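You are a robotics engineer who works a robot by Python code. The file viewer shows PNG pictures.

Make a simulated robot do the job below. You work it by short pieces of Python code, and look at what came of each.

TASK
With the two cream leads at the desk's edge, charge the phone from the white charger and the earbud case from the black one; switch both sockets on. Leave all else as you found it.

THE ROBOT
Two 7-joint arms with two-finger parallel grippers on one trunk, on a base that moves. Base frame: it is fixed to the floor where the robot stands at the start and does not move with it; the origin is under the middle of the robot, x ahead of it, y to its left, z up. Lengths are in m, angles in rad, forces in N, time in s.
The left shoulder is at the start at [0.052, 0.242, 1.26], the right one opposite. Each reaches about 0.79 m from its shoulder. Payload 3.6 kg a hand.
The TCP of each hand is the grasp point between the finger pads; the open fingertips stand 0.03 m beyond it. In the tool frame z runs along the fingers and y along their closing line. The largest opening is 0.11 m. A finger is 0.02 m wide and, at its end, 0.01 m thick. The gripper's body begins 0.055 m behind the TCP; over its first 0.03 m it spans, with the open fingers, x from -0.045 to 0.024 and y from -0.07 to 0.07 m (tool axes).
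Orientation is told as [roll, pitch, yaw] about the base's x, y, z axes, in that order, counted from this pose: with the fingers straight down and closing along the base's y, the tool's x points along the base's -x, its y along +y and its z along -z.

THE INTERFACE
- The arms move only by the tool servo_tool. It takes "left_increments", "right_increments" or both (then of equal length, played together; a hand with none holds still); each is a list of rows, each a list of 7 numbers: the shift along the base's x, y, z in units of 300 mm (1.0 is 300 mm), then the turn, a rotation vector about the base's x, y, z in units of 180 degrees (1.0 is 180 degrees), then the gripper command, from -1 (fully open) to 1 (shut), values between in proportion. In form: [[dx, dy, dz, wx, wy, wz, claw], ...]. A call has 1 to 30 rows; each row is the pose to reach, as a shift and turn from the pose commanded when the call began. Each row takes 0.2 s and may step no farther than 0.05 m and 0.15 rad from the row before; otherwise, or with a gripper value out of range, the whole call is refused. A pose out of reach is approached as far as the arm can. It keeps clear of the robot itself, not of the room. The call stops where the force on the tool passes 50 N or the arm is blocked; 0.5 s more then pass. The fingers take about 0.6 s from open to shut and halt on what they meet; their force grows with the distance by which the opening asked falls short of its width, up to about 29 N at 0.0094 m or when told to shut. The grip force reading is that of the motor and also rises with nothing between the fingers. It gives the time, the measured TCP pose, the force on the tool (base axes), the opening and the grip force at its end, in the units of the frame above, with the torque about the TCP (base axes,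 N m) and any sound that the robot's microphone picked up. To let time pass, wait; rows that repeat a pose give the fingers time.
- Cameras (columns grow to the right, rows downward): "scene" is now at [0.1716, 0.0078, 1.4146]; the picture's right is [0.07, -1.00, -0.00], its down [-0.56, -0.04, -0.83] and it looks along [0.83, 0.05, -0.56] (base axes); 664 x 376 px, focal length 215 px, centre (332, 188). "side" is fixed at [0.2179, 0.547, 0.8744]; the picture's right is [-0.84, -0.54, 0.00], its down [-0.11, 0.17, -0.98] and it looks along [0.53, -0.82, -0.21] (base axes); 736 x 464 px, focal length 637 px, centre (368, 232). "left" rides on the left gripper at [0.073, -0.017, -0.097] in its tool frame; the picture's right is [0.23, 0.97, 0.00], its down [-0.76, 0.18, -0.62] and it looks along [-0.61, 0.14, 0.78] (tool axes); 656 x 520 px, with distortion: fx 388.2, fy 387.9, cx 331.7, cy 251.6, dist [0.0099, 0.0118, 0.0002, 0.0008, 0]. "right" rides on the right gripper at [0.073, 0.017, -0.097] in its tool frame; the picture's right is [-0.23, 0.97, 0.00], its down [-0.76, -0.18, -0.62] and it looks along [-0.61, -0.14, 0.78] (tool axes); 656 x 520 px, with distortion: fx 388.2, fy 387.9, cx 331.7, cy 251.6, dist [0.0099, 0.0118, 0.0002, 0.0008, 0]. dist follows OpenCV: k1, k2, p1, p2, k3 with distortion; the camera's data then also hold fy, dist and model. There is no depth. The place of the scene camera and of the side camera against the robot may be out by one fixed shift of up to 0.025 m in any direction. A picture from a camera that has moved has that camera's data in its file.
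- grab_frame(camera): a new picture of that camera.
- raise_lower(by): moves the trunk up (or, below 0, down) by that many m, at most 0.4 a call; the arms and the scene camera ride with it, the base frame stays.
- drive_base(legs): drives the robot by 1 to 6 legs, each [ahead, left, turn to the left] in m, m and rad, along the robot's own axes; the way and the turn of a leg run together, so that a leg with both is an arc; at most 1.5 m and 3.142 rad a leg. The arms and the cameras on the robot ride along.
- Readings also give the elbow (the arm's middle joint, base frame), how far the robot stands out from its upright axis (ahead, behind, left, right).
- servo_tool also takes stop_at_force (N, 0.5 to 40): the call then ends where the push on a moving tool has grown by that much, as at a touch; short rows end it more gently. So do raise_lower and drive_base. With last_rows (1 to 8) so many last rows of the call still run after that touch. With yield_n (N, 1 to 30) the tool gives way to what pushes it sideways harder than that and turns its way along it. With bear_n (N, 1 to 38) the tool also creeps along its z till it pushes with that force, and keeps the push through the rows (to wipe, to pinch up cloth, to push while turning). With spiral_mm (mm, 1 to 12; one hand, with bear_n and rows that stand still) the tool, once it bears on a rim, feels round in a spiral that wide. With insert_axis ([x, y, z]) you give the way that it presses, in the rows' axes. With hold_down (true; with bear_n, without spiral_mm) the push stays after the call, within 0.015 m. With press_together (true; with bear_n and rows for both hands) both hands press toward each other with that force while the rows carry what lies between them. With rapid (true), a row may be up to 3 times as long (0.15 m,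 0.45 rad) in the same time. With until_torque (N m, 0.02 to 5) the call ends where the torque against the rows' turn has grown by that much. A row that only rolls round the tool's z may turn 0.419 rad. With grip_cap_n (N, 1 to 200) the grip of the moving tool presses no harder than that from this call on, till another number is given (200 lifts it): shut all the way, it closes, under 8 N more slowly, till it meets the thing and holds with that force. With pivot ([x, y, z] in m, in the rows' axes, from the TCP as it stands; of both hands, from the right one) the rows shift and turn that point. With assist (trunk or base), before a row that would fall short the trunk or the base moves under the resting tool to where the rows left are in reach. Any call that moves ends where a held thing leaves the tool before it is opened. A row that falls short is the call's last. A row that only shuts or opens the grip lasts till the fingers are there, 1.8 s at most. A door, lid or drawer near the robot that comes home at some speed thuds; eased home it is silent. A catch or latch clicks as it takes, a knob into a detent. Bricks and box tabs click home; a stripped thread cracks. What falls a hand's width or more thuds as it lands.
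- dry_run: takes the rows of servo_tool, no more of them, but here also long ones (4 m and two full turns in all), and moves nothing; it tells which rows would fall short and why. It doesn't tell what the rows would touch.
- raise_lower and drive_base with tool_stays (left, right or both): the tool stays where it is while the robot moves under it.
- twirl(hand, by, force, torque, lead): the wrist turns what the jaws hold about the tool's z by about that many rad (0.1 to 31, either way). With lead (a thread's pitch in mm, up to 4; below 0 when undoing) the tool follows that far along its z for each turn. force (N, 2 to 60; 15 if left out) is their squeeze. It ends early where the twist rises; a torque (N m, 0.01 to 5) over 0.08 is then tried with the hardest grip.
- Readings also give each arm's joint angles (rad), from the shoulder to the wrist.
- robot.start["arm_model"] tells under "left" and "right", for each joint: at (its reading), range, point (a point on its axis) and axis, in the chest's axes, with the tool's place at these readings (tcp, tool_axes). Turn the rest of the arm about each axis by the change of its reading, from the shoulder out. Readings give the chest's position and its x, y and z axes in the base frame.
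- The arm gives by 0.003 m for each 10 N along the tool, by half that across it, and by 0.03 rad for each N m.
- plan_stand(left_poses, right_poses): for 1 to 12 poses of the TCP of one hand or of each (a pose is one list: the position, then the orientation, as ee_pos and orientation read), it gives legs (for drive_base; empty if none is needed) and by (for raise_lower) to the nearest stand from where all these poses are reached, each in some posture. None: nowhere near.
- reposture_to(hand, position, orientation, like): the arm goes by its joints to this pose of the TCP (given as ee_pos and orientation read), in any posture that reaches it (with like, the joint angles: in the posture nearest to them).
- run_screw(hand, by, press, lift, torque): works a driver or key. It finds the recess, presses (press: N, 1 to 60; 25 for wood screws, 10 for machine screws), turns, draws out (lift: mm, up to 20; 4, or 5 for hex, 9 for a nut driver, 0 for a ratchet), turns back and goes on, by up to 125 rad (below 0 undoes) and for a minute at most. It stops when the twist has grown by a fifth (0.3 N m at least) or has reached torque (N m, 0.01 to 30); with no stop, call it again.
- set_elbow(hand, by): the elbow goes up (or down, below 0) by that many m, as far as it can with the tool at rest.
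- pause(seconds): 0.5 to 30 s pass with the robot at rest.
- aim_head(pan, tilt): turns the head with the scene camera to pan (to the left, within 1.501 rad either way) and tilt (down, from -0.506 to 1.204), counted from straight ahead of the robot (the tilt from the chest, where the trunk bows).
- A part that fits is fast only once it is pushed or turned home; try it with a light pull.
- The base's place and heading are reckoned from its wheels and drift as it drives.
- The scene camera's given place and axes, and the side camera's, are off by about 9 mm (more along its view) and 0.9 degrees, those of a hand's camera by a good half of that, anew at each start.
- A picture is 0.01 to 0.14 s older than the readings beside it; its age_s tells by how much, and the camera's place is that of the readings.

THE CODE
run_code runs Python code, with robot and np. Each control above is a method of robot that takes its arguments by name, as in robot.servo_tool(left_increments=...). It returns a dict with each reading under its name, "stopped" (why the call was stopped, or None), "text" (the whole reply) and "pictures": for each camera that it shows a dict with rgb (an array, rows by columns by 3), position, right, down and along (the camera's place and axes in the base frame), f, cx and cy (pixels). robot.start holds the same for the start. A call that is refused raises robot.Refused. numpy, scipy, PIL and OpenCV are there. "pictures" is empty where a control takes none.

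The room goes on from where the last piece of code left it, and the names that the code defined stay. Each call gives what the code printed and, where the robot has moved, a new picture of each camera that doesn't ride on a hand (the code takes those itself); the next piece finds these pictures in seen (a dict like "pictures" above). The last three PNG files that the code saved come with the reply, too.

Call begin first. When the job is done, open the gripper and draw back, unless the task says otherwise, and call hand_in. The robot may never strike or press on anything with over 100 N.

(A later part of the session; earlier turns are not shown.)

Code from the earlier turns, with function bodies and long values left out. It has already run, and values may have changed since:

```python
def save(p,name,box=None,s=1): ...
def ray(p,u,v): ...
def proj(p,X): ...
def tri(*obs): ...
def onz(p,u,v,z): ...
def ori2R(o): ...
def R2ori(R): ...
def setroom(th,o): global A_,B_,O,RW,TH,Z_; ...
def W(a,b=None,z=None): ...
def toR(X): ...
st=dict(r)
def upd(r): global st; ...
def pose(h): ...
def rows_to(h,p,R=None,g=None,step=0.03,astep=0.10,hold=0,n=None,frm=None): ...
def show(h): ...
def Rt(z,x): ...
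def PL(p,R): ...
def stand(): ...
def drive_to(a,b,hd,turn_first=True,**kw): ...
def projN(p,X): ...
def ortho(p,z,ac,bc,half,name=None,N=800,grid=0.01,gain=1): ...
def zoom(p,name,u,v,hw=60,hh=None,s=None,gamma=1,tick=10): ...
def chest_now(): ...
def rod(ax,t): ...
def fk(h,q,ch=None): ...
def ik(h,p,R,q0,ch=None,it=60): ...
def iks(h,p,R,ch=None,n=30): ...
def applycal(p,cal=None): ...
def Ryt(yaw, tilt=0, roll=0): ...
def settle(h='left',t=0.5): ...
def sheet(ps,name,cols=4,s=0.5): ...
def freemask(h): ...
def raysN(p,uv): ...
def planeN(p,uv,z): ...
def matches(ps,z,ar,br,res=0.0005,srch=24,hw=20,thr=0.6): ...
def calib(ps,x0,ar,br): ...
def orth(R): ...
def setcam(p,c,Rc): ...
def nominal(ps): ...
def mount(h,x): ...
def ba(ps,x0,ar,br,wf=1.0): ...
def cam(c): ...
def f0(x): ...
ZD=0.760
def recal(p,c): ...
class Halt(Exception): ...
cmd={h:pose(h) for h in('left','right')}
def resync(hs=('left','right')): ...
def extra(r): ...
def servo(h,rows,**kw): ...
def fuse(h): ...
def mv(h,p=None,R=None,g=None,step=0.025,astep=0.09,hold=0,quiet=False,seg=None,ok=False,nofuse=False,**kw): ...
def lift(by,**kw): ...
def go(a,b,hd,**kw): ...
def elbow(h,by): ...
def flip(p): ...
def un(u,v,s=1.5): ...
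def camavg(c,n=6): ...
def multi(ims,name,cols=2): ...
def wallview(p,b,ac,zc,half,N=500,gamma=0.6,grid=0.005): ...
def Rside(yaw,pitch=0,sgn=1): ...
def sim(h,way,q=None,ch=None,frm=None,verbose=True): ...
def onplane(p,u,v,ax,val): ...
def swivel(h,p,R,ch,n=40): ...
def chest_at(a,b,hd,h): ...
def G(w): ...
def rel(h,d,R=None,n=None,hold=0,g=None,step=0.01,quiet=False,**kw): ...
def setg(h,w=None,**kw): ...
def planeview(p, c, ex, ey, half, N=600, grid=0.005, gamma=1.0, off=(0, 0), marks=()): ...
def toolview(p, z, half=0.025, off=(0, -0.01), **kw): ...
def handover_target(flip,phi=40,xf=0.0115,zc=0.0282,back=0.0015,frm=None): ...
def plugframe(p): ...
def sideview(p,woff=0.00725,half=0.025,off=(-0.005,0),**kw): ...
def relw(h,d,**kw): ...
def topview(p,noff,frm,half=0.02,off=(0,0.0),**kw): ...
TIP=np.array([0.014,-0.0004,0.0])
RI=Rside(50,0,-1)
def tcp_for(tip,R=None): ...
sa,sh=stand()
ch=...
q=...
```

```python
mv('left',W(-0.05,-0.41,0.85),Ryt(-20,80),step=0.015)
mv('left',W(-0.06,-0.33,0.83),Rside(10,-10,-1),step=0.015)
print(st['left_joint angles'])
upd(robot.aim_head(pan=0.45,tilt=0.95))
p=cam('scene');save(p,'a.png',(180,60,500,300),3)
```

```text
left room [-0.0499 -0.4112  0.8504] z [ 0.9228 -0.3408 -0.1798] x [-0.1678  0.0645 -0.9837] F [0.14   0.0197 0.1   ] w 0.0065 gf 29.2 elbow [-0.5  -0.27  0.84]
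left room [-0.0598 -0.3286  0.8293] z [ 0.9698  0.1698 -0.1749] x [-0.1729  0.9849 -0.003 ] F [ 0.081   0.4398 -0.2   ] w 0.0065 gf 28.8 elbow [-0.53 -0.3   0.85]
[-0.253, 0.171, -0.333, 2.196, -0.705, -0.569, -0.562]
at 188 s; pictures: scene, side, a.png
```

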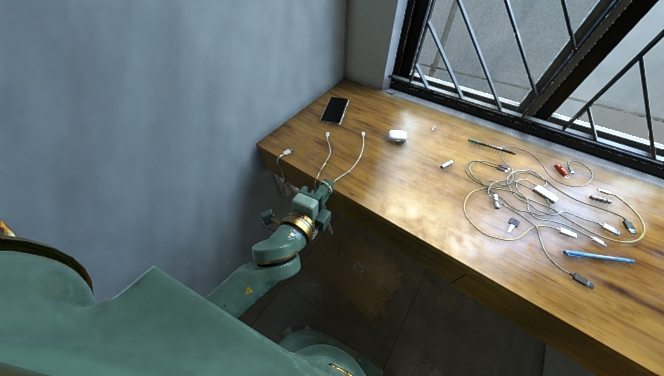

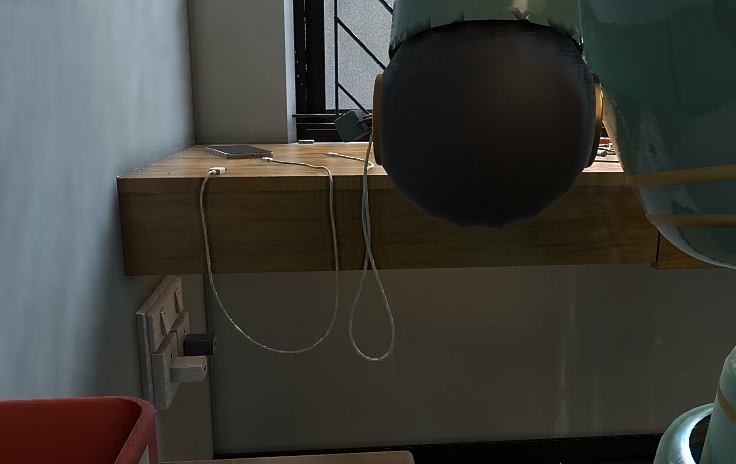

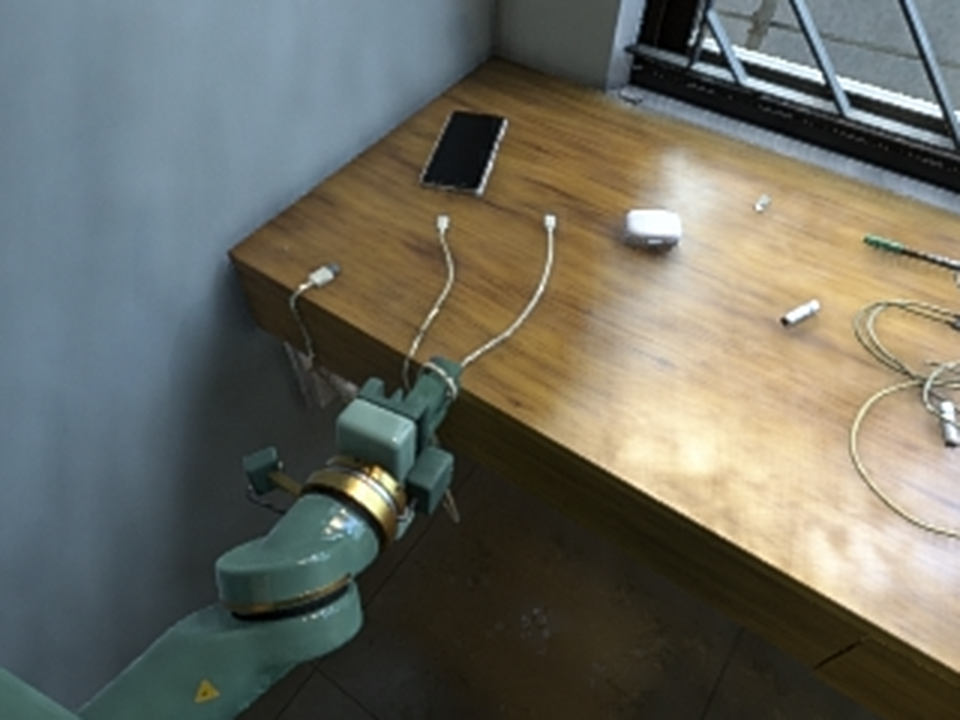

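```python
a=cam('left')
mv('left',W(-0.07,-0.35,0.82),Rside(10,-75,-1),step=0.015);settle()
b=cam('left');save(a,'b.png');save(b,'c.png')
p=cam('scene');save(p,'a.png',(180,60,500,300),3)
print(st['left_joint angles'])
```

```text
left room [-0.07   -0.3483  0.8189] z [ 0.2579  0.0457 -0.9651] x [-0.171   0.9853  0.001 ] F [ 0.721   0.4584 -0.3   ] w 0.0065 gf 28.8 elbow [-0.3  -0.16  0.9 ]
[0.642, 0.555, -0.789, 2.199, 1.447, -2.391, 0.314]
at 196 s; pictures: scene, side, b.png, c.png, a.png
```

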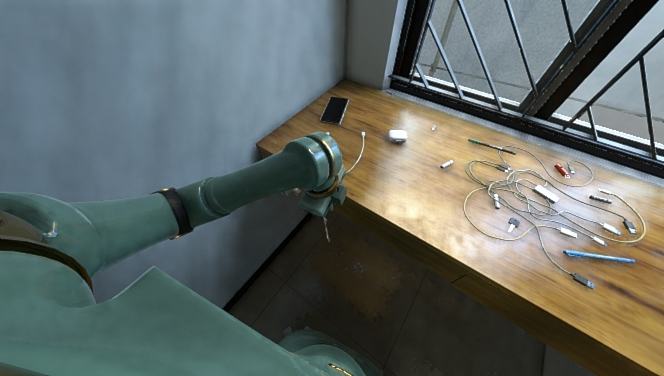

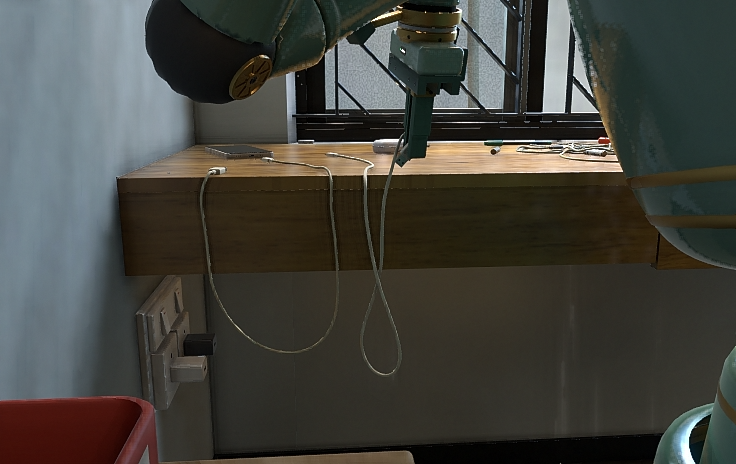

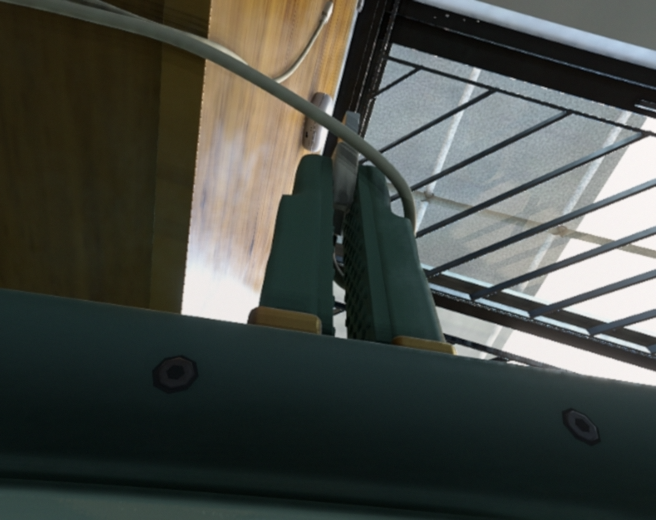

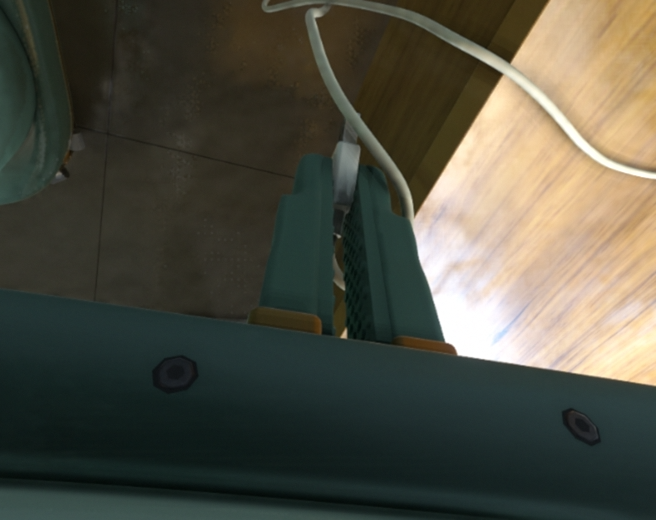

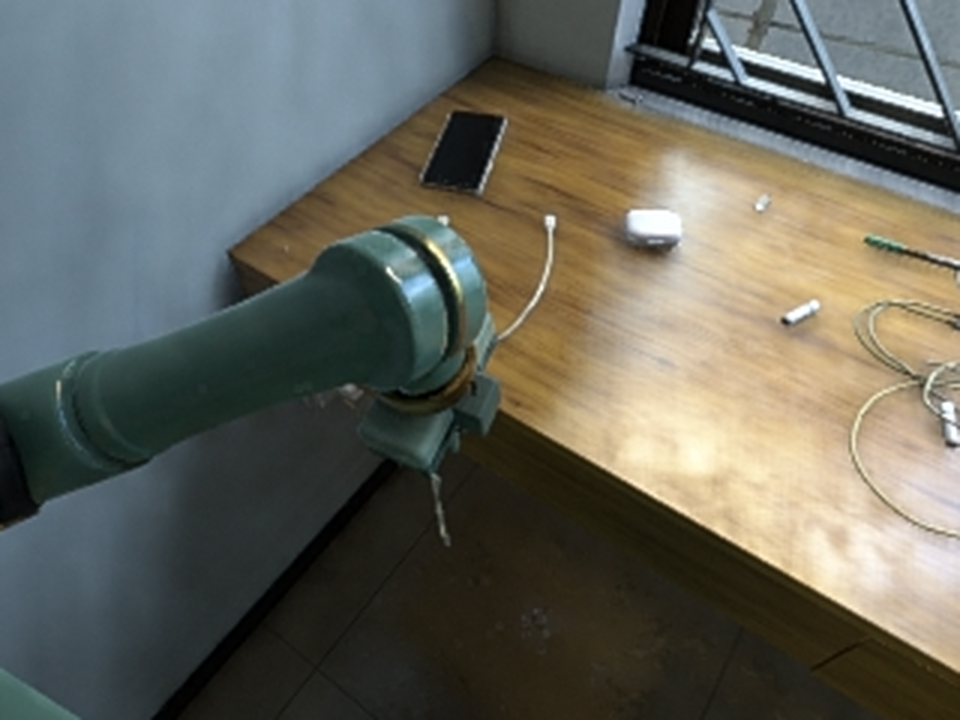

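```python
Ra=Rt([-0.15,0.0,-1],[0,1,0]);Rb=Rt([-0.15,0.65,-0.75],[0,1,0.7]);Rc_=Rt([0.45,0.6,-0.65],[-0.3,1,0.7])
sim('left',[(W(-0.05,-0.34,0.82),Ra),(W(-0.05,-0.28,0.83),Rb),(W(-0.07,-0.26,0.81),Rc_),(W(-0.08,-0.24,0.76),Rside(25,-20,-1))])
mv('left',W(-0.05,-0.34,0.82),Ra,step=0.015);settle();a=cam('left')
mv('left',W(-0.05,-0.28,0.83),Rb,step=0.015);settle();b=cam('left')
save(a,'b.png');save(b,'c.png')
```

```text
err 0.0 q [ 0.93  0.53 -0.9   1.83  2.07 -2.57  0.29] sh [-0.41 -0.33  1.14] el [-0.24 -0.16  0.94] wr [-0.02 -0.34  1.01]
err 0.0 q [ 1.46  0.48 -1.72  1.74  2.33 -2.8   0.82] sh [-0.41 -0.33  1.14] el [-0.16 -0.16  1.05] wr [-0.02 -0.4   0.97]
err 0.0002 q [ 0.98  0.74 -1.46  2.17  1.17 -2.61  0.67] sh [-0.41 -0.33  1.14] el [-0.27 -0.11  0.96] wr [-0.16 -0.37  0.93]
err 0.0001 q [ 0.9   0.91 -1.82  2.07 -0.02 -1.9   1.08] sh [-0.41 -0.33  1.14] el [-0.32 -0.08  0.97] wr [-0.24 -0.32  0.83]
left room [-0.0484 -0.3393  0.8195] z [-0.1494  0.001  -0.9888] x [0.0002 1.     0.001 ] F [-0.5208 -0.3588 -0.2   ] w 0.0065 gf 29.1 elbow [-0.24 -0.15  0.96]
left room [-0.0519 -0.2803  0.8285] z [-0.1521  0.6507 -0.7439] x [0.0107 0.7537 0.6571] F [-0.8206 -0.2581 -0.3   ] w 0.0065 gf 29.4 elbow [-0.15 -0.17  1.08]
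at 203 s; pictures: scene, side, b.png, c.png
```

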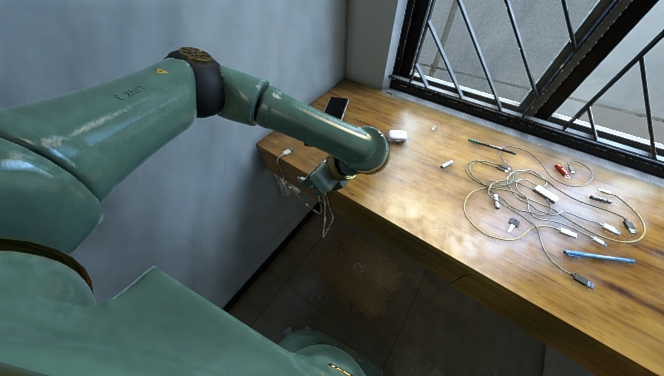

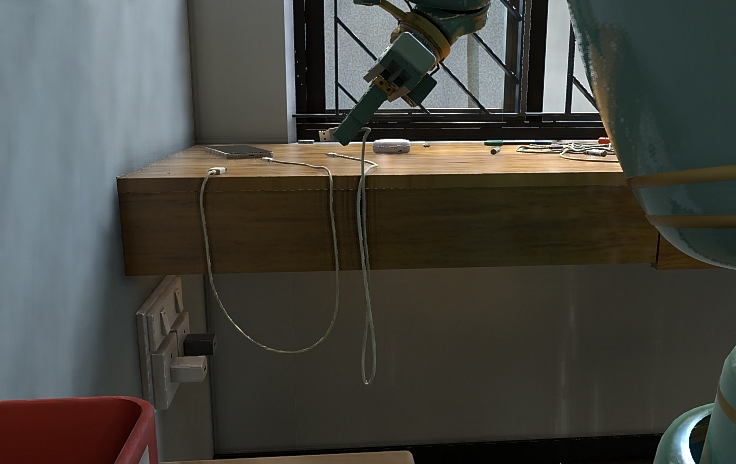

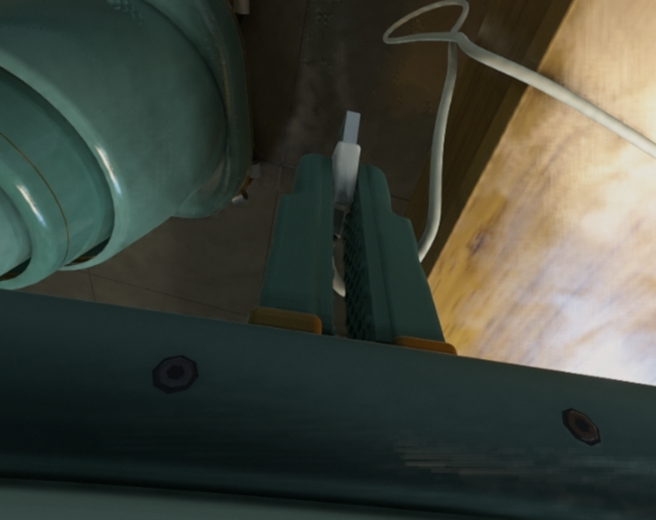

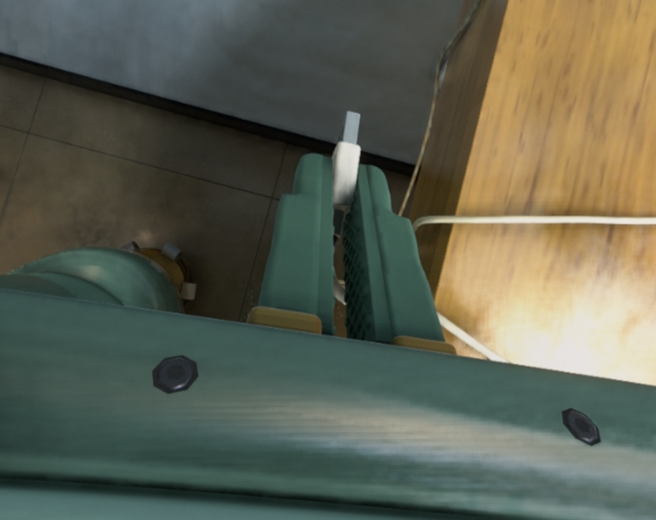

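```python
mv('left',W(-0.06,-0.31,0.80),Rc_,step=0.015)
elbow('left',-0.08)
mv('left',W(-0.07,-0.30,0.77),Rt([0.75,0.45,-0.45],[-0.4,1,0.3]),step=0.015)
elbow('left',-0.05)
mv('left',W(-0.08,-0.26,0.73),Rside(22,-15,-1),step=0.015);print(st['left_joint angles'])
save(cam('left'),'b.png');save(cam('scene'),'a.png',(180,60,500,300),3)
```

```text
left room [-0.0618 -0.3118  0.7993] z [ 0.4533  0.6019 -0.6574] x [-0.2354  0.7922  0.563 ] F [-0.0394  0.2801  0.    ] w 0.0065 gf 28.8 elbow [-0.17 -0.16  1.03]
left room [-0.0602 -0.3106  0.7994] z [ 0.4519  0.6056 -0.655 ] x [-0.2398  0.7897  0.5646] F [-0.5787  0.5613  0.8   ] w 0.0065 gf 28.7 elbow [-0.23 -0.15  0.96]
left room [-0.0703 -0.2991  0.7691] z [ 0.7621  0.4567 -0.4589] x [-0.3661  0.8886  0.2764] F [ 0.3796 -0.1609 -0.3   ] w 0.0065 gf 28.9 elbow [-0.26 -0.12  0.97]
left room [-0.0702 -0.2992  0.7688] z [ 0.7621  0.4567 -0.4589] x [-0.3661  0.8886  0.2764] F [-1.022  -0.8577  0.    ] w 0.0065 gf 28.7 elbow [-0.32 -0.12  0.92]
left room [-0.0811 -0.259   0.7299] z [ 0.8952  0.36   -0.2627] x [-0.3726  0.928   0.002 ] F [ 0.4595 -0.221   0.5   ] w 0.0065 gf 29.3 elbow [-0.35 -0.1   0.93]
[0.677, 0.836, -1.655, 1.915, -0.283, -1.789, 1.016]
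at 214 s; pictures: scene, side, b.png, a.png
```

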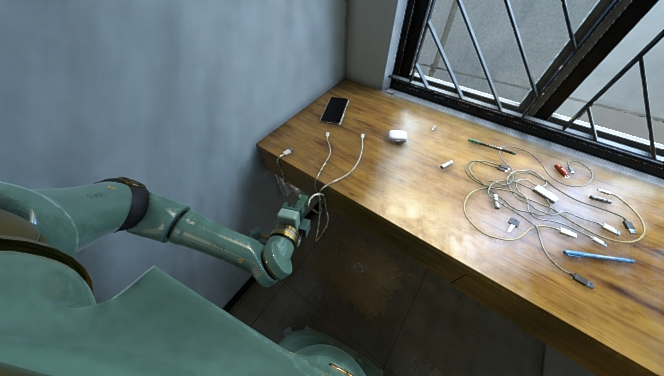

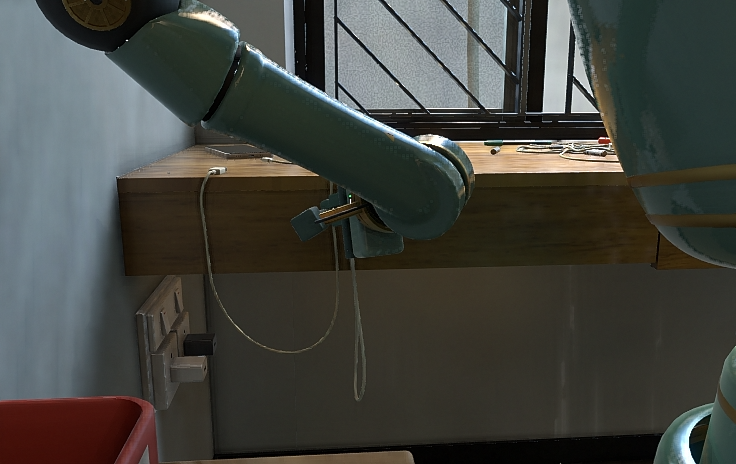

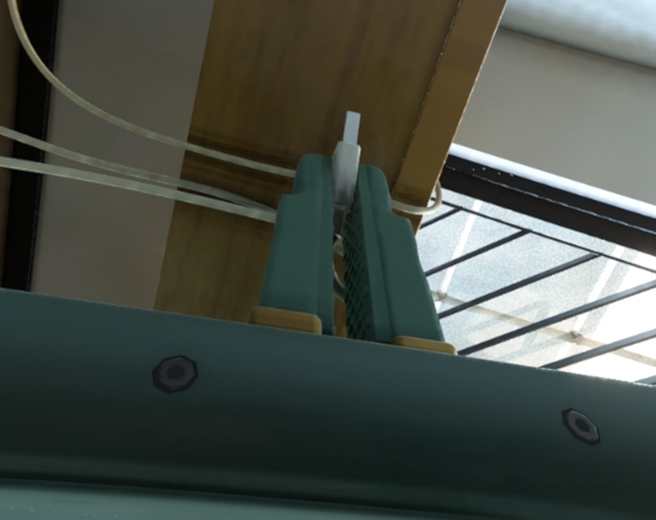

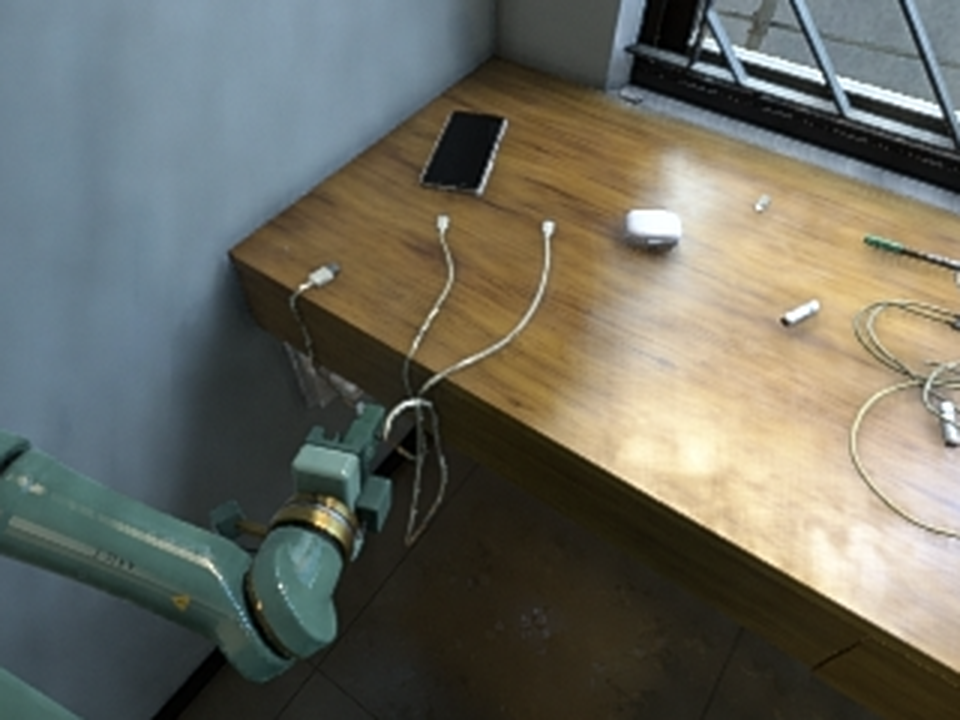

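```python
p=cam('scene')
for uv in [(548,228),(548,270),(530,325),(480,358),(440,378),(425,395)]:
    print(toR(onz(p,180+uv[0]/3,60+uv[1]/3,ZD+0.002)))
print('ref s1',toR(onz(p,180+443/3,60+222/3,ZD+0.003)),'A1',toR(onz(p,180+321/3,60+276/3,ZD+0.003)))
qr0=np.array([1.5,0,-1.6,1.1,-2.2,1.7,-2.3])
for sta in [(-0.46,-0.58,10),(-0.44,-0.57,20),(-0.44,-0.56,15)]:
  for hh in (-0.12,-0.2,-0.36):
    ch=chest_at(*sta,hh)
    q,e=ik('right',W(0.11,-0.31,0.787),Ryt(-10,25),qr0,ch);pts=fk('right',q,ch)[2]
    print(sta,hh,round(e,3),q.round(2),'sh',toR(pts[1]).round(2),'el',toR(pts[3]).round(2))
  q,e=ik('left',tcp_for(W(0.175,-0.056,0.4695)),RI,[0.8,0.45,-0.9,1.05,-0.7,-1.4,0.97],ch);pts=fk('left',q,ch)[2]
  print('  left',round(e,3),q.round(2),'sh',toR(pts[1]).round(2),'el',toR(pts[3]).round(2))
```

```text
[ 0.2404 -0.2588  0.762 ]
[ 0.1826 -0.2937  0.762 ]
[ 0.105  -0.3195  0.762 ]
[ 0.041  -0.3027  0.762 ]
[-0.0009 -0.2857  0.762 ]
[-0.0247 -0.2861  0.762 ]
ref s1 [ 0.1777 -0.1567  0.763 ] A1 [ 0.0322 -0.1029  0.763 ]
(-0.46, -0.58, 10) -0.12 0.058 [ 1.41 -0.37 -1.66  0.69 -2.69  1.45 -1.99] sh [-0.33 -0.8   1.14] el [-0.1  -0.62  1.04]
(-0.46, -0.58, 10) -0.2 0.053 [ 1.74 -0.37 -1.82  0.84 -2.43  1.62 -1.93] sh [-0.3  -0.8   1.06] el [-0.05 -0.61  1.02]
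(-0.46, -0.58, 10) -0.36 0.014 [ 2.23 -0.37 -1.49  1.08 -2.63  2.15 -2.11] sh [-0.23 -0.78  0.89] el [ 0.02 -0.6   0.93]
  left 0.0 [ 0.92  0.39 -0.87  1.02 -0.72 -1.45  0.93] sh [-0.31 -0.31  0.89] el [-0.2  -0.19  0.62]
(-0.44, -0.57, 20) -0.12 0.0 [ 1.46 -0.32 -1.78  0.62 -2.56  1.52 -1.94] sh [-0.27 -0.77  1.14] el [-0.06 -0.56  1.05]
(-0.44, -0.57, 20) -0.2 0.0 [ 1.75 -0.17 -1.77  1.08 -2.56  1.77 -1.85] sh [-0.25 -0.76  1.06] el [ 0.01 -0.58  1.02]
(-0.44, -0.57, 20) -0.36 0.0 [ 2.34 -0.07 -1.62  1.47 -2.45  2.14 -1.85] sh [-0.17 -0.73  0.89] el [ 0.09 -0.58  0.96]
  left 0.0 [ 1.01  0.18 -1.    0.87 -0.8  -1.42  0.92] sh [-0.34 -0.28  0.89] el [-0.2  -0.19  0.62]
(-0.44, -0.56, 15) -0.12 0.011 [ 1.37 -0.37 -1.57  0.62 -2.81  1.57 -2.04] sh [-0.29 -0.77  1.14] el [-0.08 -0.57  1.03]
(-0.44, -0.56, 15) -0.2 0.0 [ 1.74 -0.29 -1.77  0.96 -2.54  1.74 -1.91] sh [-0.26 -0.76  1.06] el [-0.01 -0.58  1.02]
(-0.44, -0.56, 15) -0.36 0.0 [ 2.34 -0.19 -1.61  1.37 -2.45  2.11 -1.9 ] sh [-0.19 -0.74  0.89] el [ 0.07 -0.58  0.96]
  left 0.0 [ 0.93  0.29 -0.93  1.02 -0.75 -1.48  0.91] sh [-0.31 -0.28  0.89] el [-0.2  -0.18  0.62]
at 214 s; pictures: none, as the robot has not moved
```

```python
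elbow('left',-0.08)
mv('right',W(-0.12,-0.80,0.80),Ryt(-15,5))
mv('right',W(-0.05,-0.70,0.88),Ryt(-10,15),g=G(0.05))
mv('right',W(0.05,-0.58,0.87),Ryt(-10,20))
go(-0.44,-0.575,22,turn_first=False,tool_stays='left')
```

```text
left room [-0.0807 -0.2586  0.7296] z [ 0.8959  0.3589 -0.2617] x [-0.3726  0.928  -0.003 ] F [ 0.4179 -0.941   0.6   ] w 0.0065 gf 29.0 elbow [-0.51 -0.23  0.86]
right room [-0.1221 -0.7994  0.8   ] z [ 0.0831 -0.0216 -0.9963] x [-0.9613  0.2619 -0.0859] F [ 0.1389 -0.4803  0.2   ] w 0.0299 gf 0.0 elbow [-0.2  -1.07  1.05]
right room [-0.0517 -0.7009  0.8807] z [ 0.2566 -0.0477 -0.9654] x [-0.9498  0.1728 -0.2609] F [-0.6204 -0.1586  0.3   ] w 0.0497 gf 0.0 elbow [-0.08 -0.98  1.08]
right room [ 0.0505 -0.5814  0.871 ] z [ 0.3358 -0.0645 -0.9397] x [-0.9244  0.1691 -0.342 ] F [-0.0405 -0.2199  0.1   ] w 0.0497 gf 0.0 elbow [-0.02 -0.85  1.12]
None (array([-0.4364, -0.5776]), np.float64(22.404053740014035)) [0.53, 0.318, 0.401, 0.405]
left room [-0.0821 -0.2577  0.7293] z [ 0.8926  0.3685 -0.2598] x [-0.3819  0.9242 -0.001 ] F [ 0.1597 -0.1204 -0.4   ] w 0.0065 gf 29.2 elbow [-0.53 -0.26  0.84]
right room [ 0.0596 -0.468   0.8704] z [ 0.3427  0.0127 -0.9394] x [-0.9387 -0.0348 -0.3429] F [ 0.0579 -0.9201 -0.4   ] w 0.0497 gf 0.1 elbow [ 0.05 -0.75  1.12]
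at 224 s; pictures: scene, side
```

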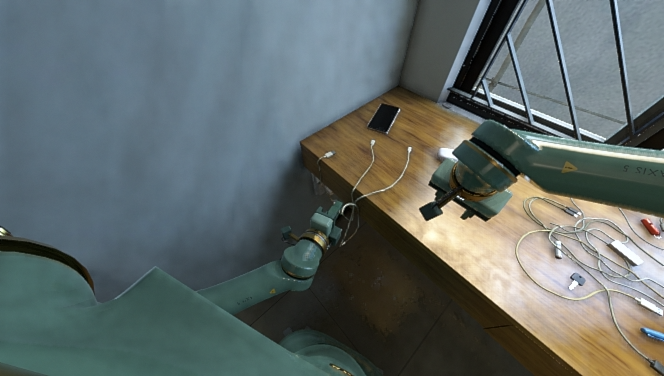

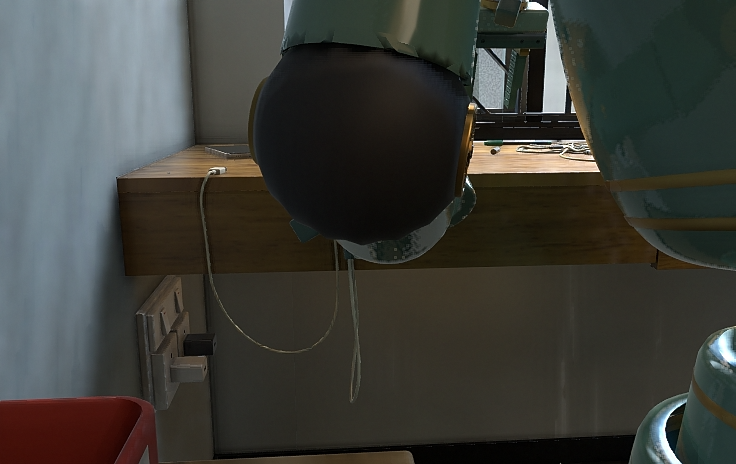

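```python
elbow('left',0.03)
mv('right',W(0.10,-0.32,0.83),Ryt(0,20),g=G(0.04));settle()
p=camavg('right',2);print(st['right_joint angles'])
ortho(p,ZD+0.002,0.15,-0.30,0.12,'a.png',N=800,grid=0.01)
```

```text
left room [-0.0817 -0.2558  0.7294] z [ 0.8924  0.369  -0.2598] x [-0.3819  0.9242  0.001 ] F [ 0.2188 -0.5405  0.5   ] w 0.0065 gf 29.3 elbow [-0.47 -0.16  0.87]
right room [ 0.099  -0.3209  0.8298] z [ 0.3382 -0.003  -0.9411] x [-0.9411 -0.     -0.3382] F [ 0.0382 -0.7801  0.2   ] w 0.0397 gf 0.0 elbow [-0.01 -0.6   1.08]
[1.59, -0.089, -1.765, 1.03, -2.459, 1.59, -1.995]
at 228 s; pictures: scene, side, a.png
```

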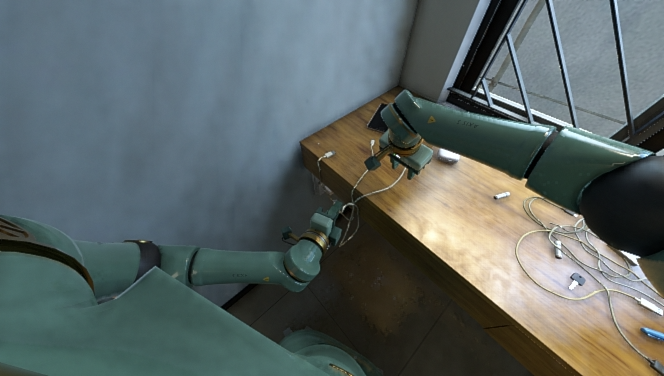

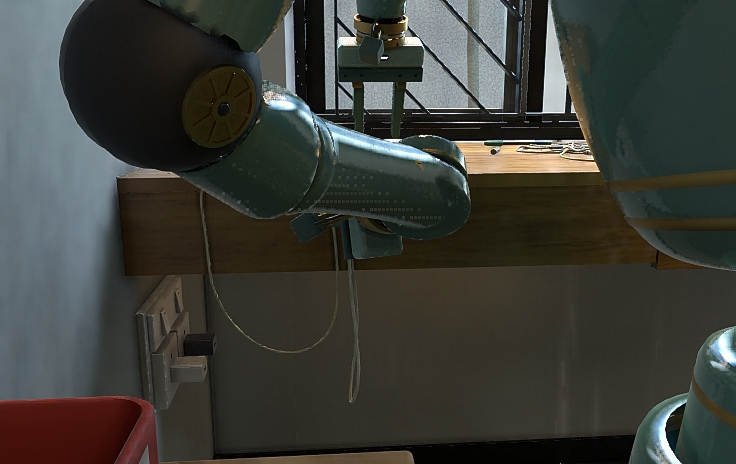

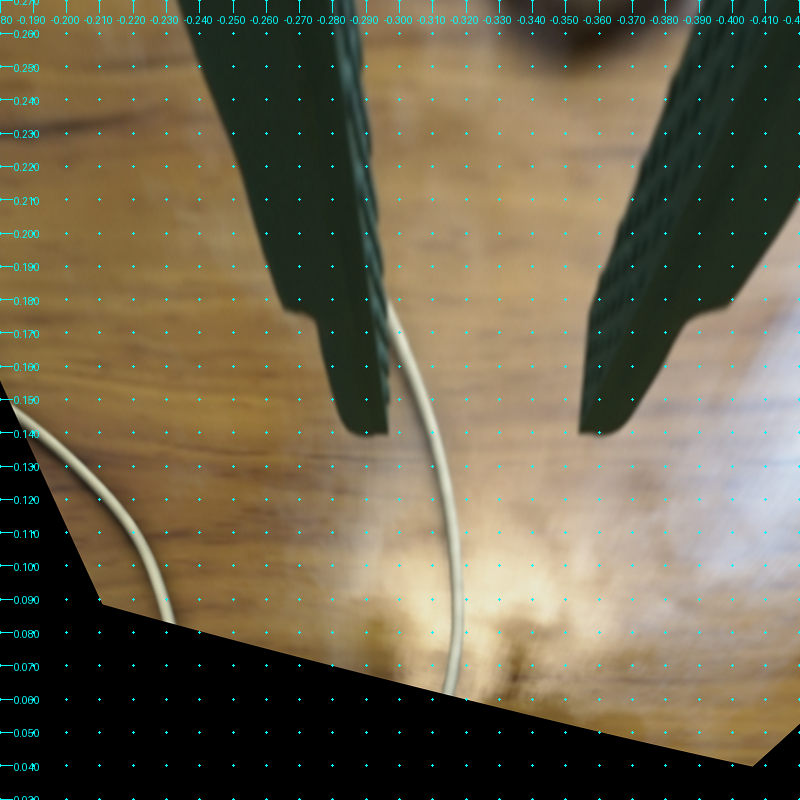

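```python
print(robot.dry_run(right_increments=rows_to('right',W(0.08,-0.3175,0.79),Ryt(0,2),n=3,frm=cmd['right']))['text'])
mv('right',W(0.08,-0.3175,0.797),Ryt(0,2),g=G(0.025),hold=2,step=0.012)
r=rel('right',[0,0,-0.011],n=11,stop_at_force=3)
rel('right',[0,0,0.0003],hold=1)
setg('right');save(cam('right'),'a.png')
```

```text
every row is in reach
right room [ 0.0804 -0.3179  0.7988] z [ 0.035   0.002  -0.9994] x [-0.9994  0.001  -0.035 ] F [-0.2778  0.9606  0.2   ] w 0.0246 gf 0.1 elbow [-0.02 -0.58  1.06]
  >> stopped in row 10 (right hand): the force on the tool changed by as much as was asked; the commanded pose now lies on the row's line, as far along as the tool got
right room [ 0.0802 -0.3169  0.7897] z [ 0.035   0.002  -0.9994] x [-0.9994  0.001  -0.035 ] F [-0.7407 -0.3183 -0.5   ] w 0.0246 gf 0.1 elbow [-0.02 -0.58  1.06]
right room [ 0.0803 -0.317   0.7892] z [ 0.033   0.002  -0.9995] x [-0.9995 -0.     -0.033 ] F [-0.4826 -1.1389  1.7   ] w 0.0249 gf 0.1 elbow [-0.03 -0.58  1.05]
right room [ 0.0803 -0.3165  0.7892] z [ 0.033   0.002  -0.9995] x [-0.9995 -0.     -0.033 ] F [-0.8588  0.522   1.2   ] w 0.0025 gf 29.2 elbow [-0.03 -0.58  1.06]
at 233 s; pictures: scene, side, a.png
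```

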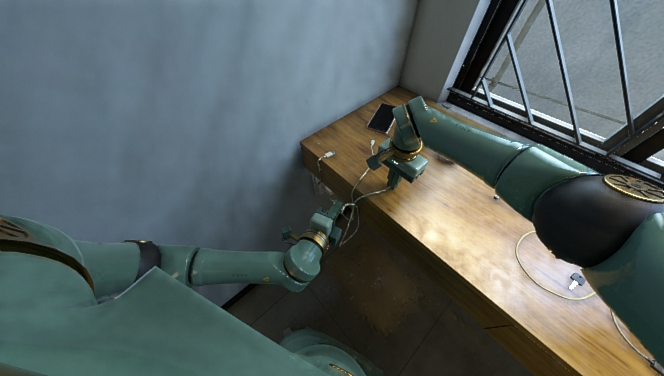

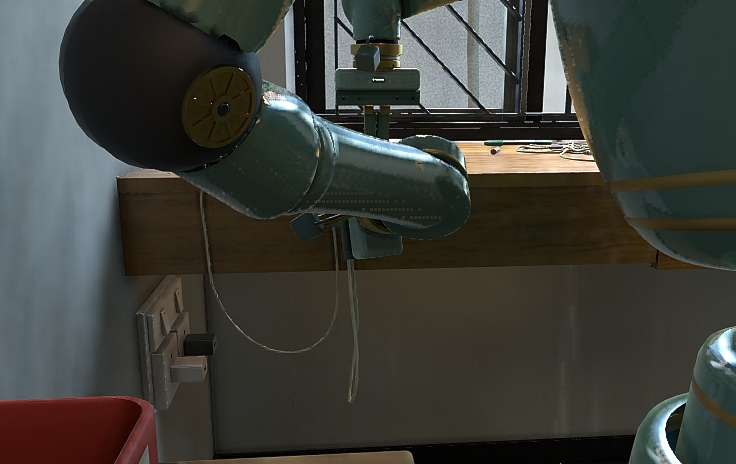

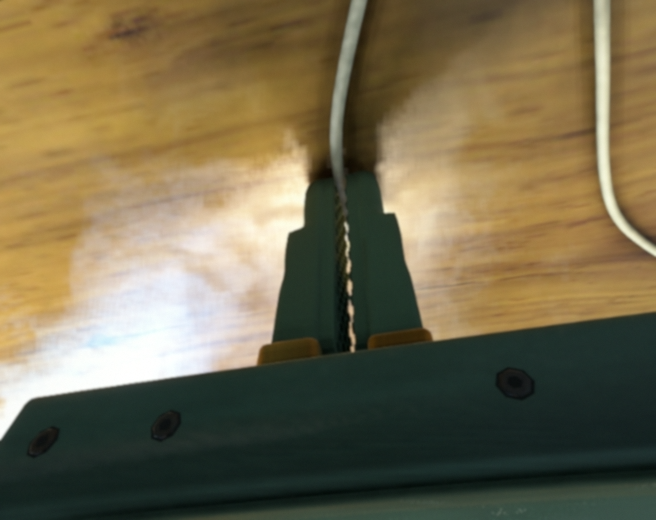

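```python
mv('right',W(0.078,-0.318,0.80),Ryt(0,5),step=0.005)
mv('right',W(0.07,-0.35,0.80),Ryt(18,5),step=0.008)
lift(-0.08,tool_stays='right')
eb=toR(st['left_elbow'])
if eb[1]<-0.1 and eb[0]>-0.52: lift(-0.08,tool_stays='right')
save(cam('left'),'a.png')
```

```text
right room [ 0.0759 -0.318   0.8008] z [ 0.0869 -0.0059 -0.9962] x [-0.9962 -0.001  -0.0869] F [-1.      0.0023 -0.2   ] w 0.0025 gf 28.9 elbow [-0.02 -0.59  1.06]
right room [ 0.0707 -0.3503  0.7999] z [ 0.086   0.0262 -0.996 ] x [-0.946  -0.3114 -0.0899] F [-0.8206 -0.2581  0.2   ] w 0.0025 gf 28.9 elbow [ 0.01 -0.63  1.06]
left room [-0.0816 -0.2568  0.6493] z [ 0.8921  0.3683 -0.2617] x [-0.3819  0.9242 -0.001 ] F [-0.3009 -0.3993  0.7   ] w 0.0065 gf 29.3 elbow [-0.52 -0.25  0.77]
right room [ 0.0712 -0.3494  0.8009] z [ 0.0873  0.0286 -0.9958] x [-0.9461 -0.3104 -0.0919] F [0.4803 0.1389 0.2   ] w 0.0025 gf 29.0 elbow [ 0.06 -0.64  1.03]
chest [-0.3433 -0.5385  1.0623] [-0.175, 0.588]
at 238 s; pictures: scene, side, a.png
```

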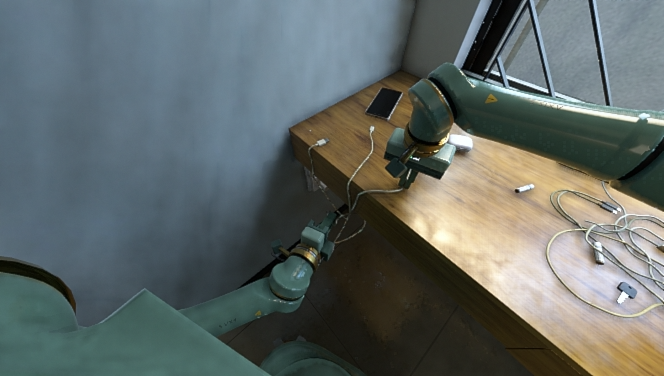

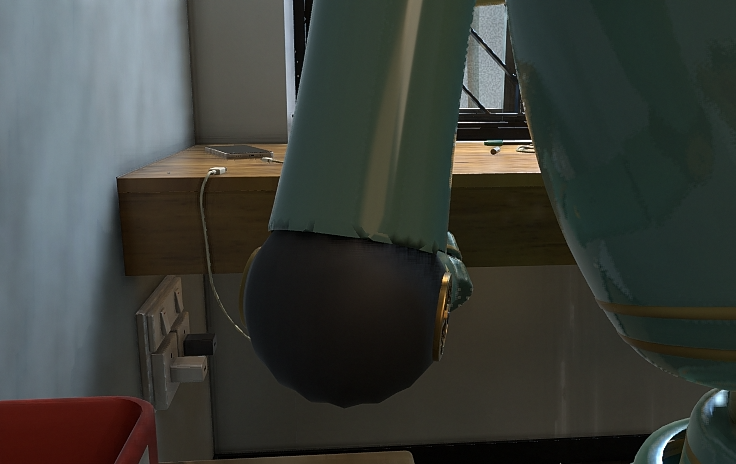

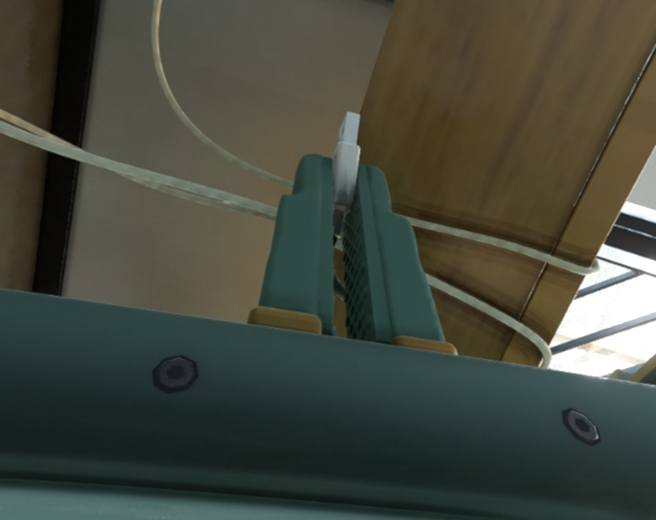

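```python
mv('left',W(-0.075,-0.23,0.61),Rside(20,-10,-1),step=0.015)
lift(-0.08,tool_stays='right')
eb=toR(st['left_elbow'])
if eb[1]<-0.1 and eb[0]>-0.53: lift(-0.08,tool_stays='right')
save(cam('left'),'a.png');print(st['left_joint angles'])
```

```text
left room [-0.0749 -0.23    0.6097] z [ 0.9255  0.3378 -0.171 ] x [-0.3427  0.9394  0.001 ] F [-0.1018 -0.7998  0.    ] w 0.0065 gf 29.2 elbow [-0.51 -0.23  0.77]
left room [-0.0743 -0.2287  0.53  ] z [ 0.9245  0.3372 -0.1778] x [-0.3418  0.9398  0.005 ] F [0.6817 0.7385 0.2   ] w 0.0065 gf 29.2 elbow [-0.5  -0.24  0.69]
right room [ 0.0709 -0.3508  0.7994] z [ 0.0873  0.0286 -0.9958] x [-0.9461 -0.3104 -0.0919] F [ 0.2002  0.0995 -0.8   ] w 0.0025 gf 28.5 elbow [ 0.1  -0.64  0.99]
chest [-0.3098 -0.5228  0.9832] [-0.095, 0.668]
left room [-0.0748 -0.2287  0.4498] z [ 0.9245  0.3382 -0.1759] x [-0.3427  0.9394  0.005 ] F [-0.2396  0.1805  0.3   ] w 0.0065 gf 28.7 elbow [-0.5  -0.23  0.62]
right room [ 0.0709 -0.3503  0.7999] z [ 0.0873  0.0286 -0.9958] x [-0.9461 -0.3104 -0.0919] F [-0.8009 -0.3982 -0.3   ] w 0.0025 gf 28.9 elbow [ 0.13 -0.63  0.96]
chest [-0.2718 -0.5082  0.9017] [-0.015, 0.748]
[0.019, 0.386, -0.559, 1.798, -1.604, -0.728, 0.613]
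at 243 s; pictures: scene, side, a.png
```

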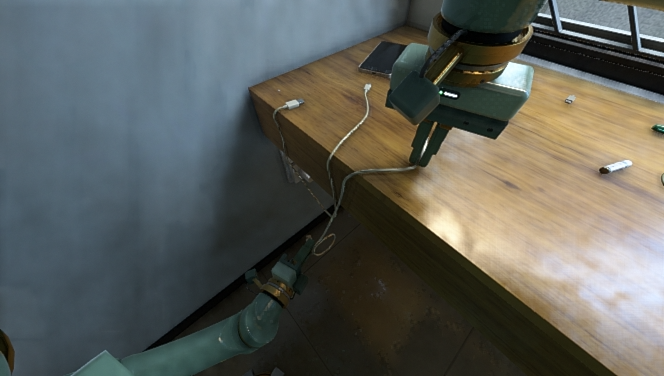

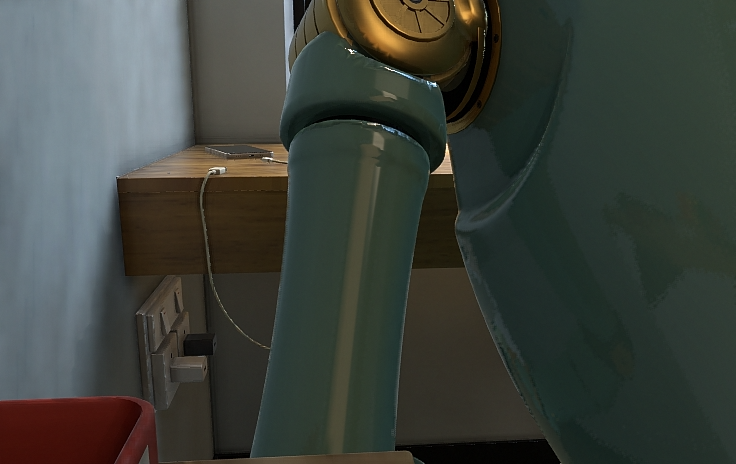

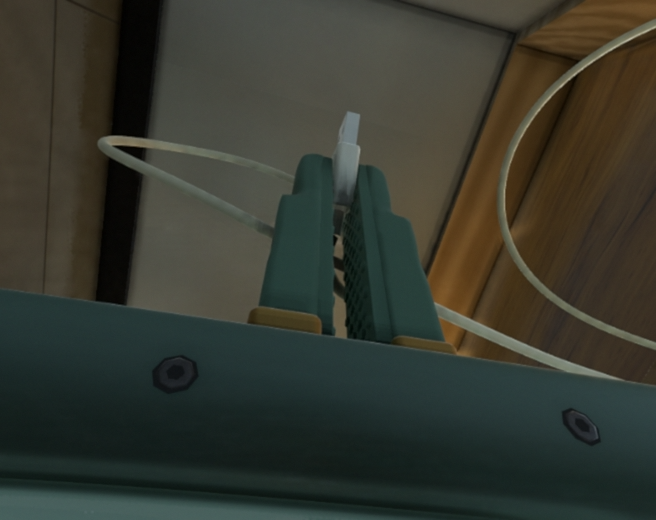

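```python
mv('left',W(-0.04,-0.15,0.445),Rside(42,0,-1),step=0.015,hold=2);settle();B1=camavg('left',3)
mv('left',W(0.04,-0.145,0.445),Rside(40,0,-1),step=0.015,hold=2);settle();B2=camavg('left',3)
save(B1,'a.png');save(B2,'b.png');print(st['left_joint angles'])
```

```text
left room [-0.0412 -0.1515  0.4469] z [0.7446 0.6675 0.0042] x [-0.6675  0.7446  0.003 ] F [0.8414 0.6181 0.2   ] w 0.0065 gf 29.0 elbow [-0.43 -0.27  0.59]
left room [ 0.0403 -0.1454  0.4451] z [ 0.7656  0.6433 -0.0008] x [-0.6433  0.7656 -0.004 ] F [-0.64   -0.0185  0.3   ] w 0.0065 gf 29.5 elbow [-0.36 -0.26  0.58]
[0.419, 0.112, -0.447, 1.323, -1.646, -0.956, 0.798]
at 249 s; pictures: scene, side, a.png, b.png
```

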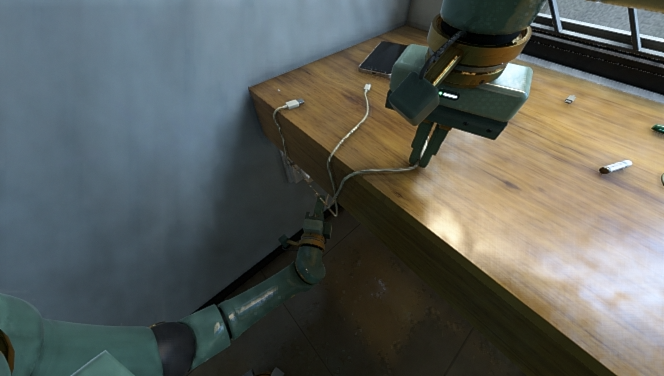

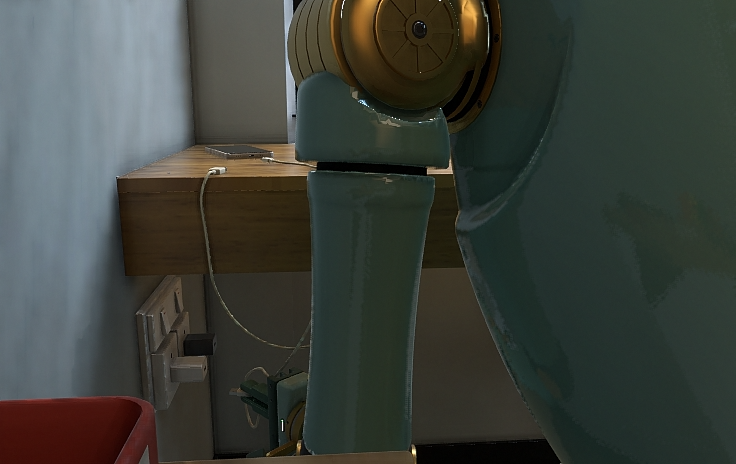

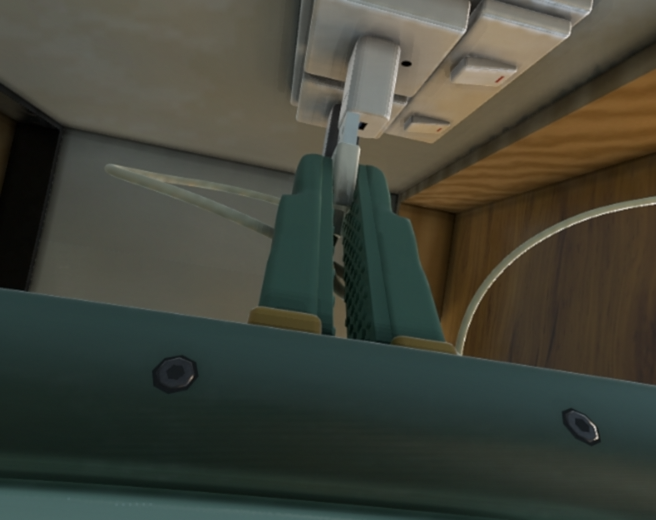

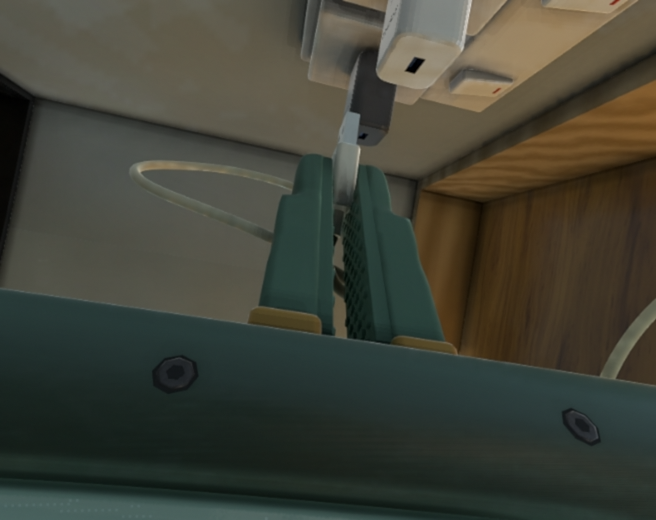

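```python
mv('left',W(0.10,-0.145,0.44),Rside(48,0,-1),step=0.012,hold=2);settle();B3=camavg('left',4)
mv('left',W(0.16,-0.135,0.445),RI,step=0.012,hold=2);settle();B4=camavg('left',4)
mv('left',W(0.16,-0.13,0.48),RI,step=0.012,hold=2);settle();B5=camavg('left',4)
save(B5,'a.png');print(st['left_joint angles'])
Pb=W(0.175,-0.0674,0.4695)
multi([zoom(p,None,*proj(p,Pb),25,s=10,gamma=0.5,tick=5) for p in (B2,B3,B4,B5)],'b.png')
save(cam('side'),'c.png',(130,280,330,464),4)
```

```text
left room [ 0.1008 -0.1448  0.4395] z [0.6691 0.7432 0.0042] x [-0.7432  0.6691 -0.001 ] F [-0.0613 -0.5799  0.    ] w 0.0065 gf 29.2 elbow [-0.28 -0.28  0.59]
left room [ 0.1603 -0.1352  0.4447] z [0.6434 0.7655 0.0072] x [-0.7655  0.6434  0.001 ] F [-0.1007 -0.2998  0.1   ] w 0.0065 gf 28.7 elbow [-0.19 -0.28  0.62]
left room [ 0.1597 -0.1316  0.4806] z [0.6427 0.7661 0.0012] x [-0.7661  0.6427  0.005 ] F [-0.4213 -0.559  -0.1   ] w 0.0065 gf 28.4 elbow [-0.22 -0.28  0.6 ]
[0.81, -0.126, -0.353, 0.908, -1.587, -1.066, 0.731]
at 256 s; pictures: scene, side, a.png, b.png, c.png
```

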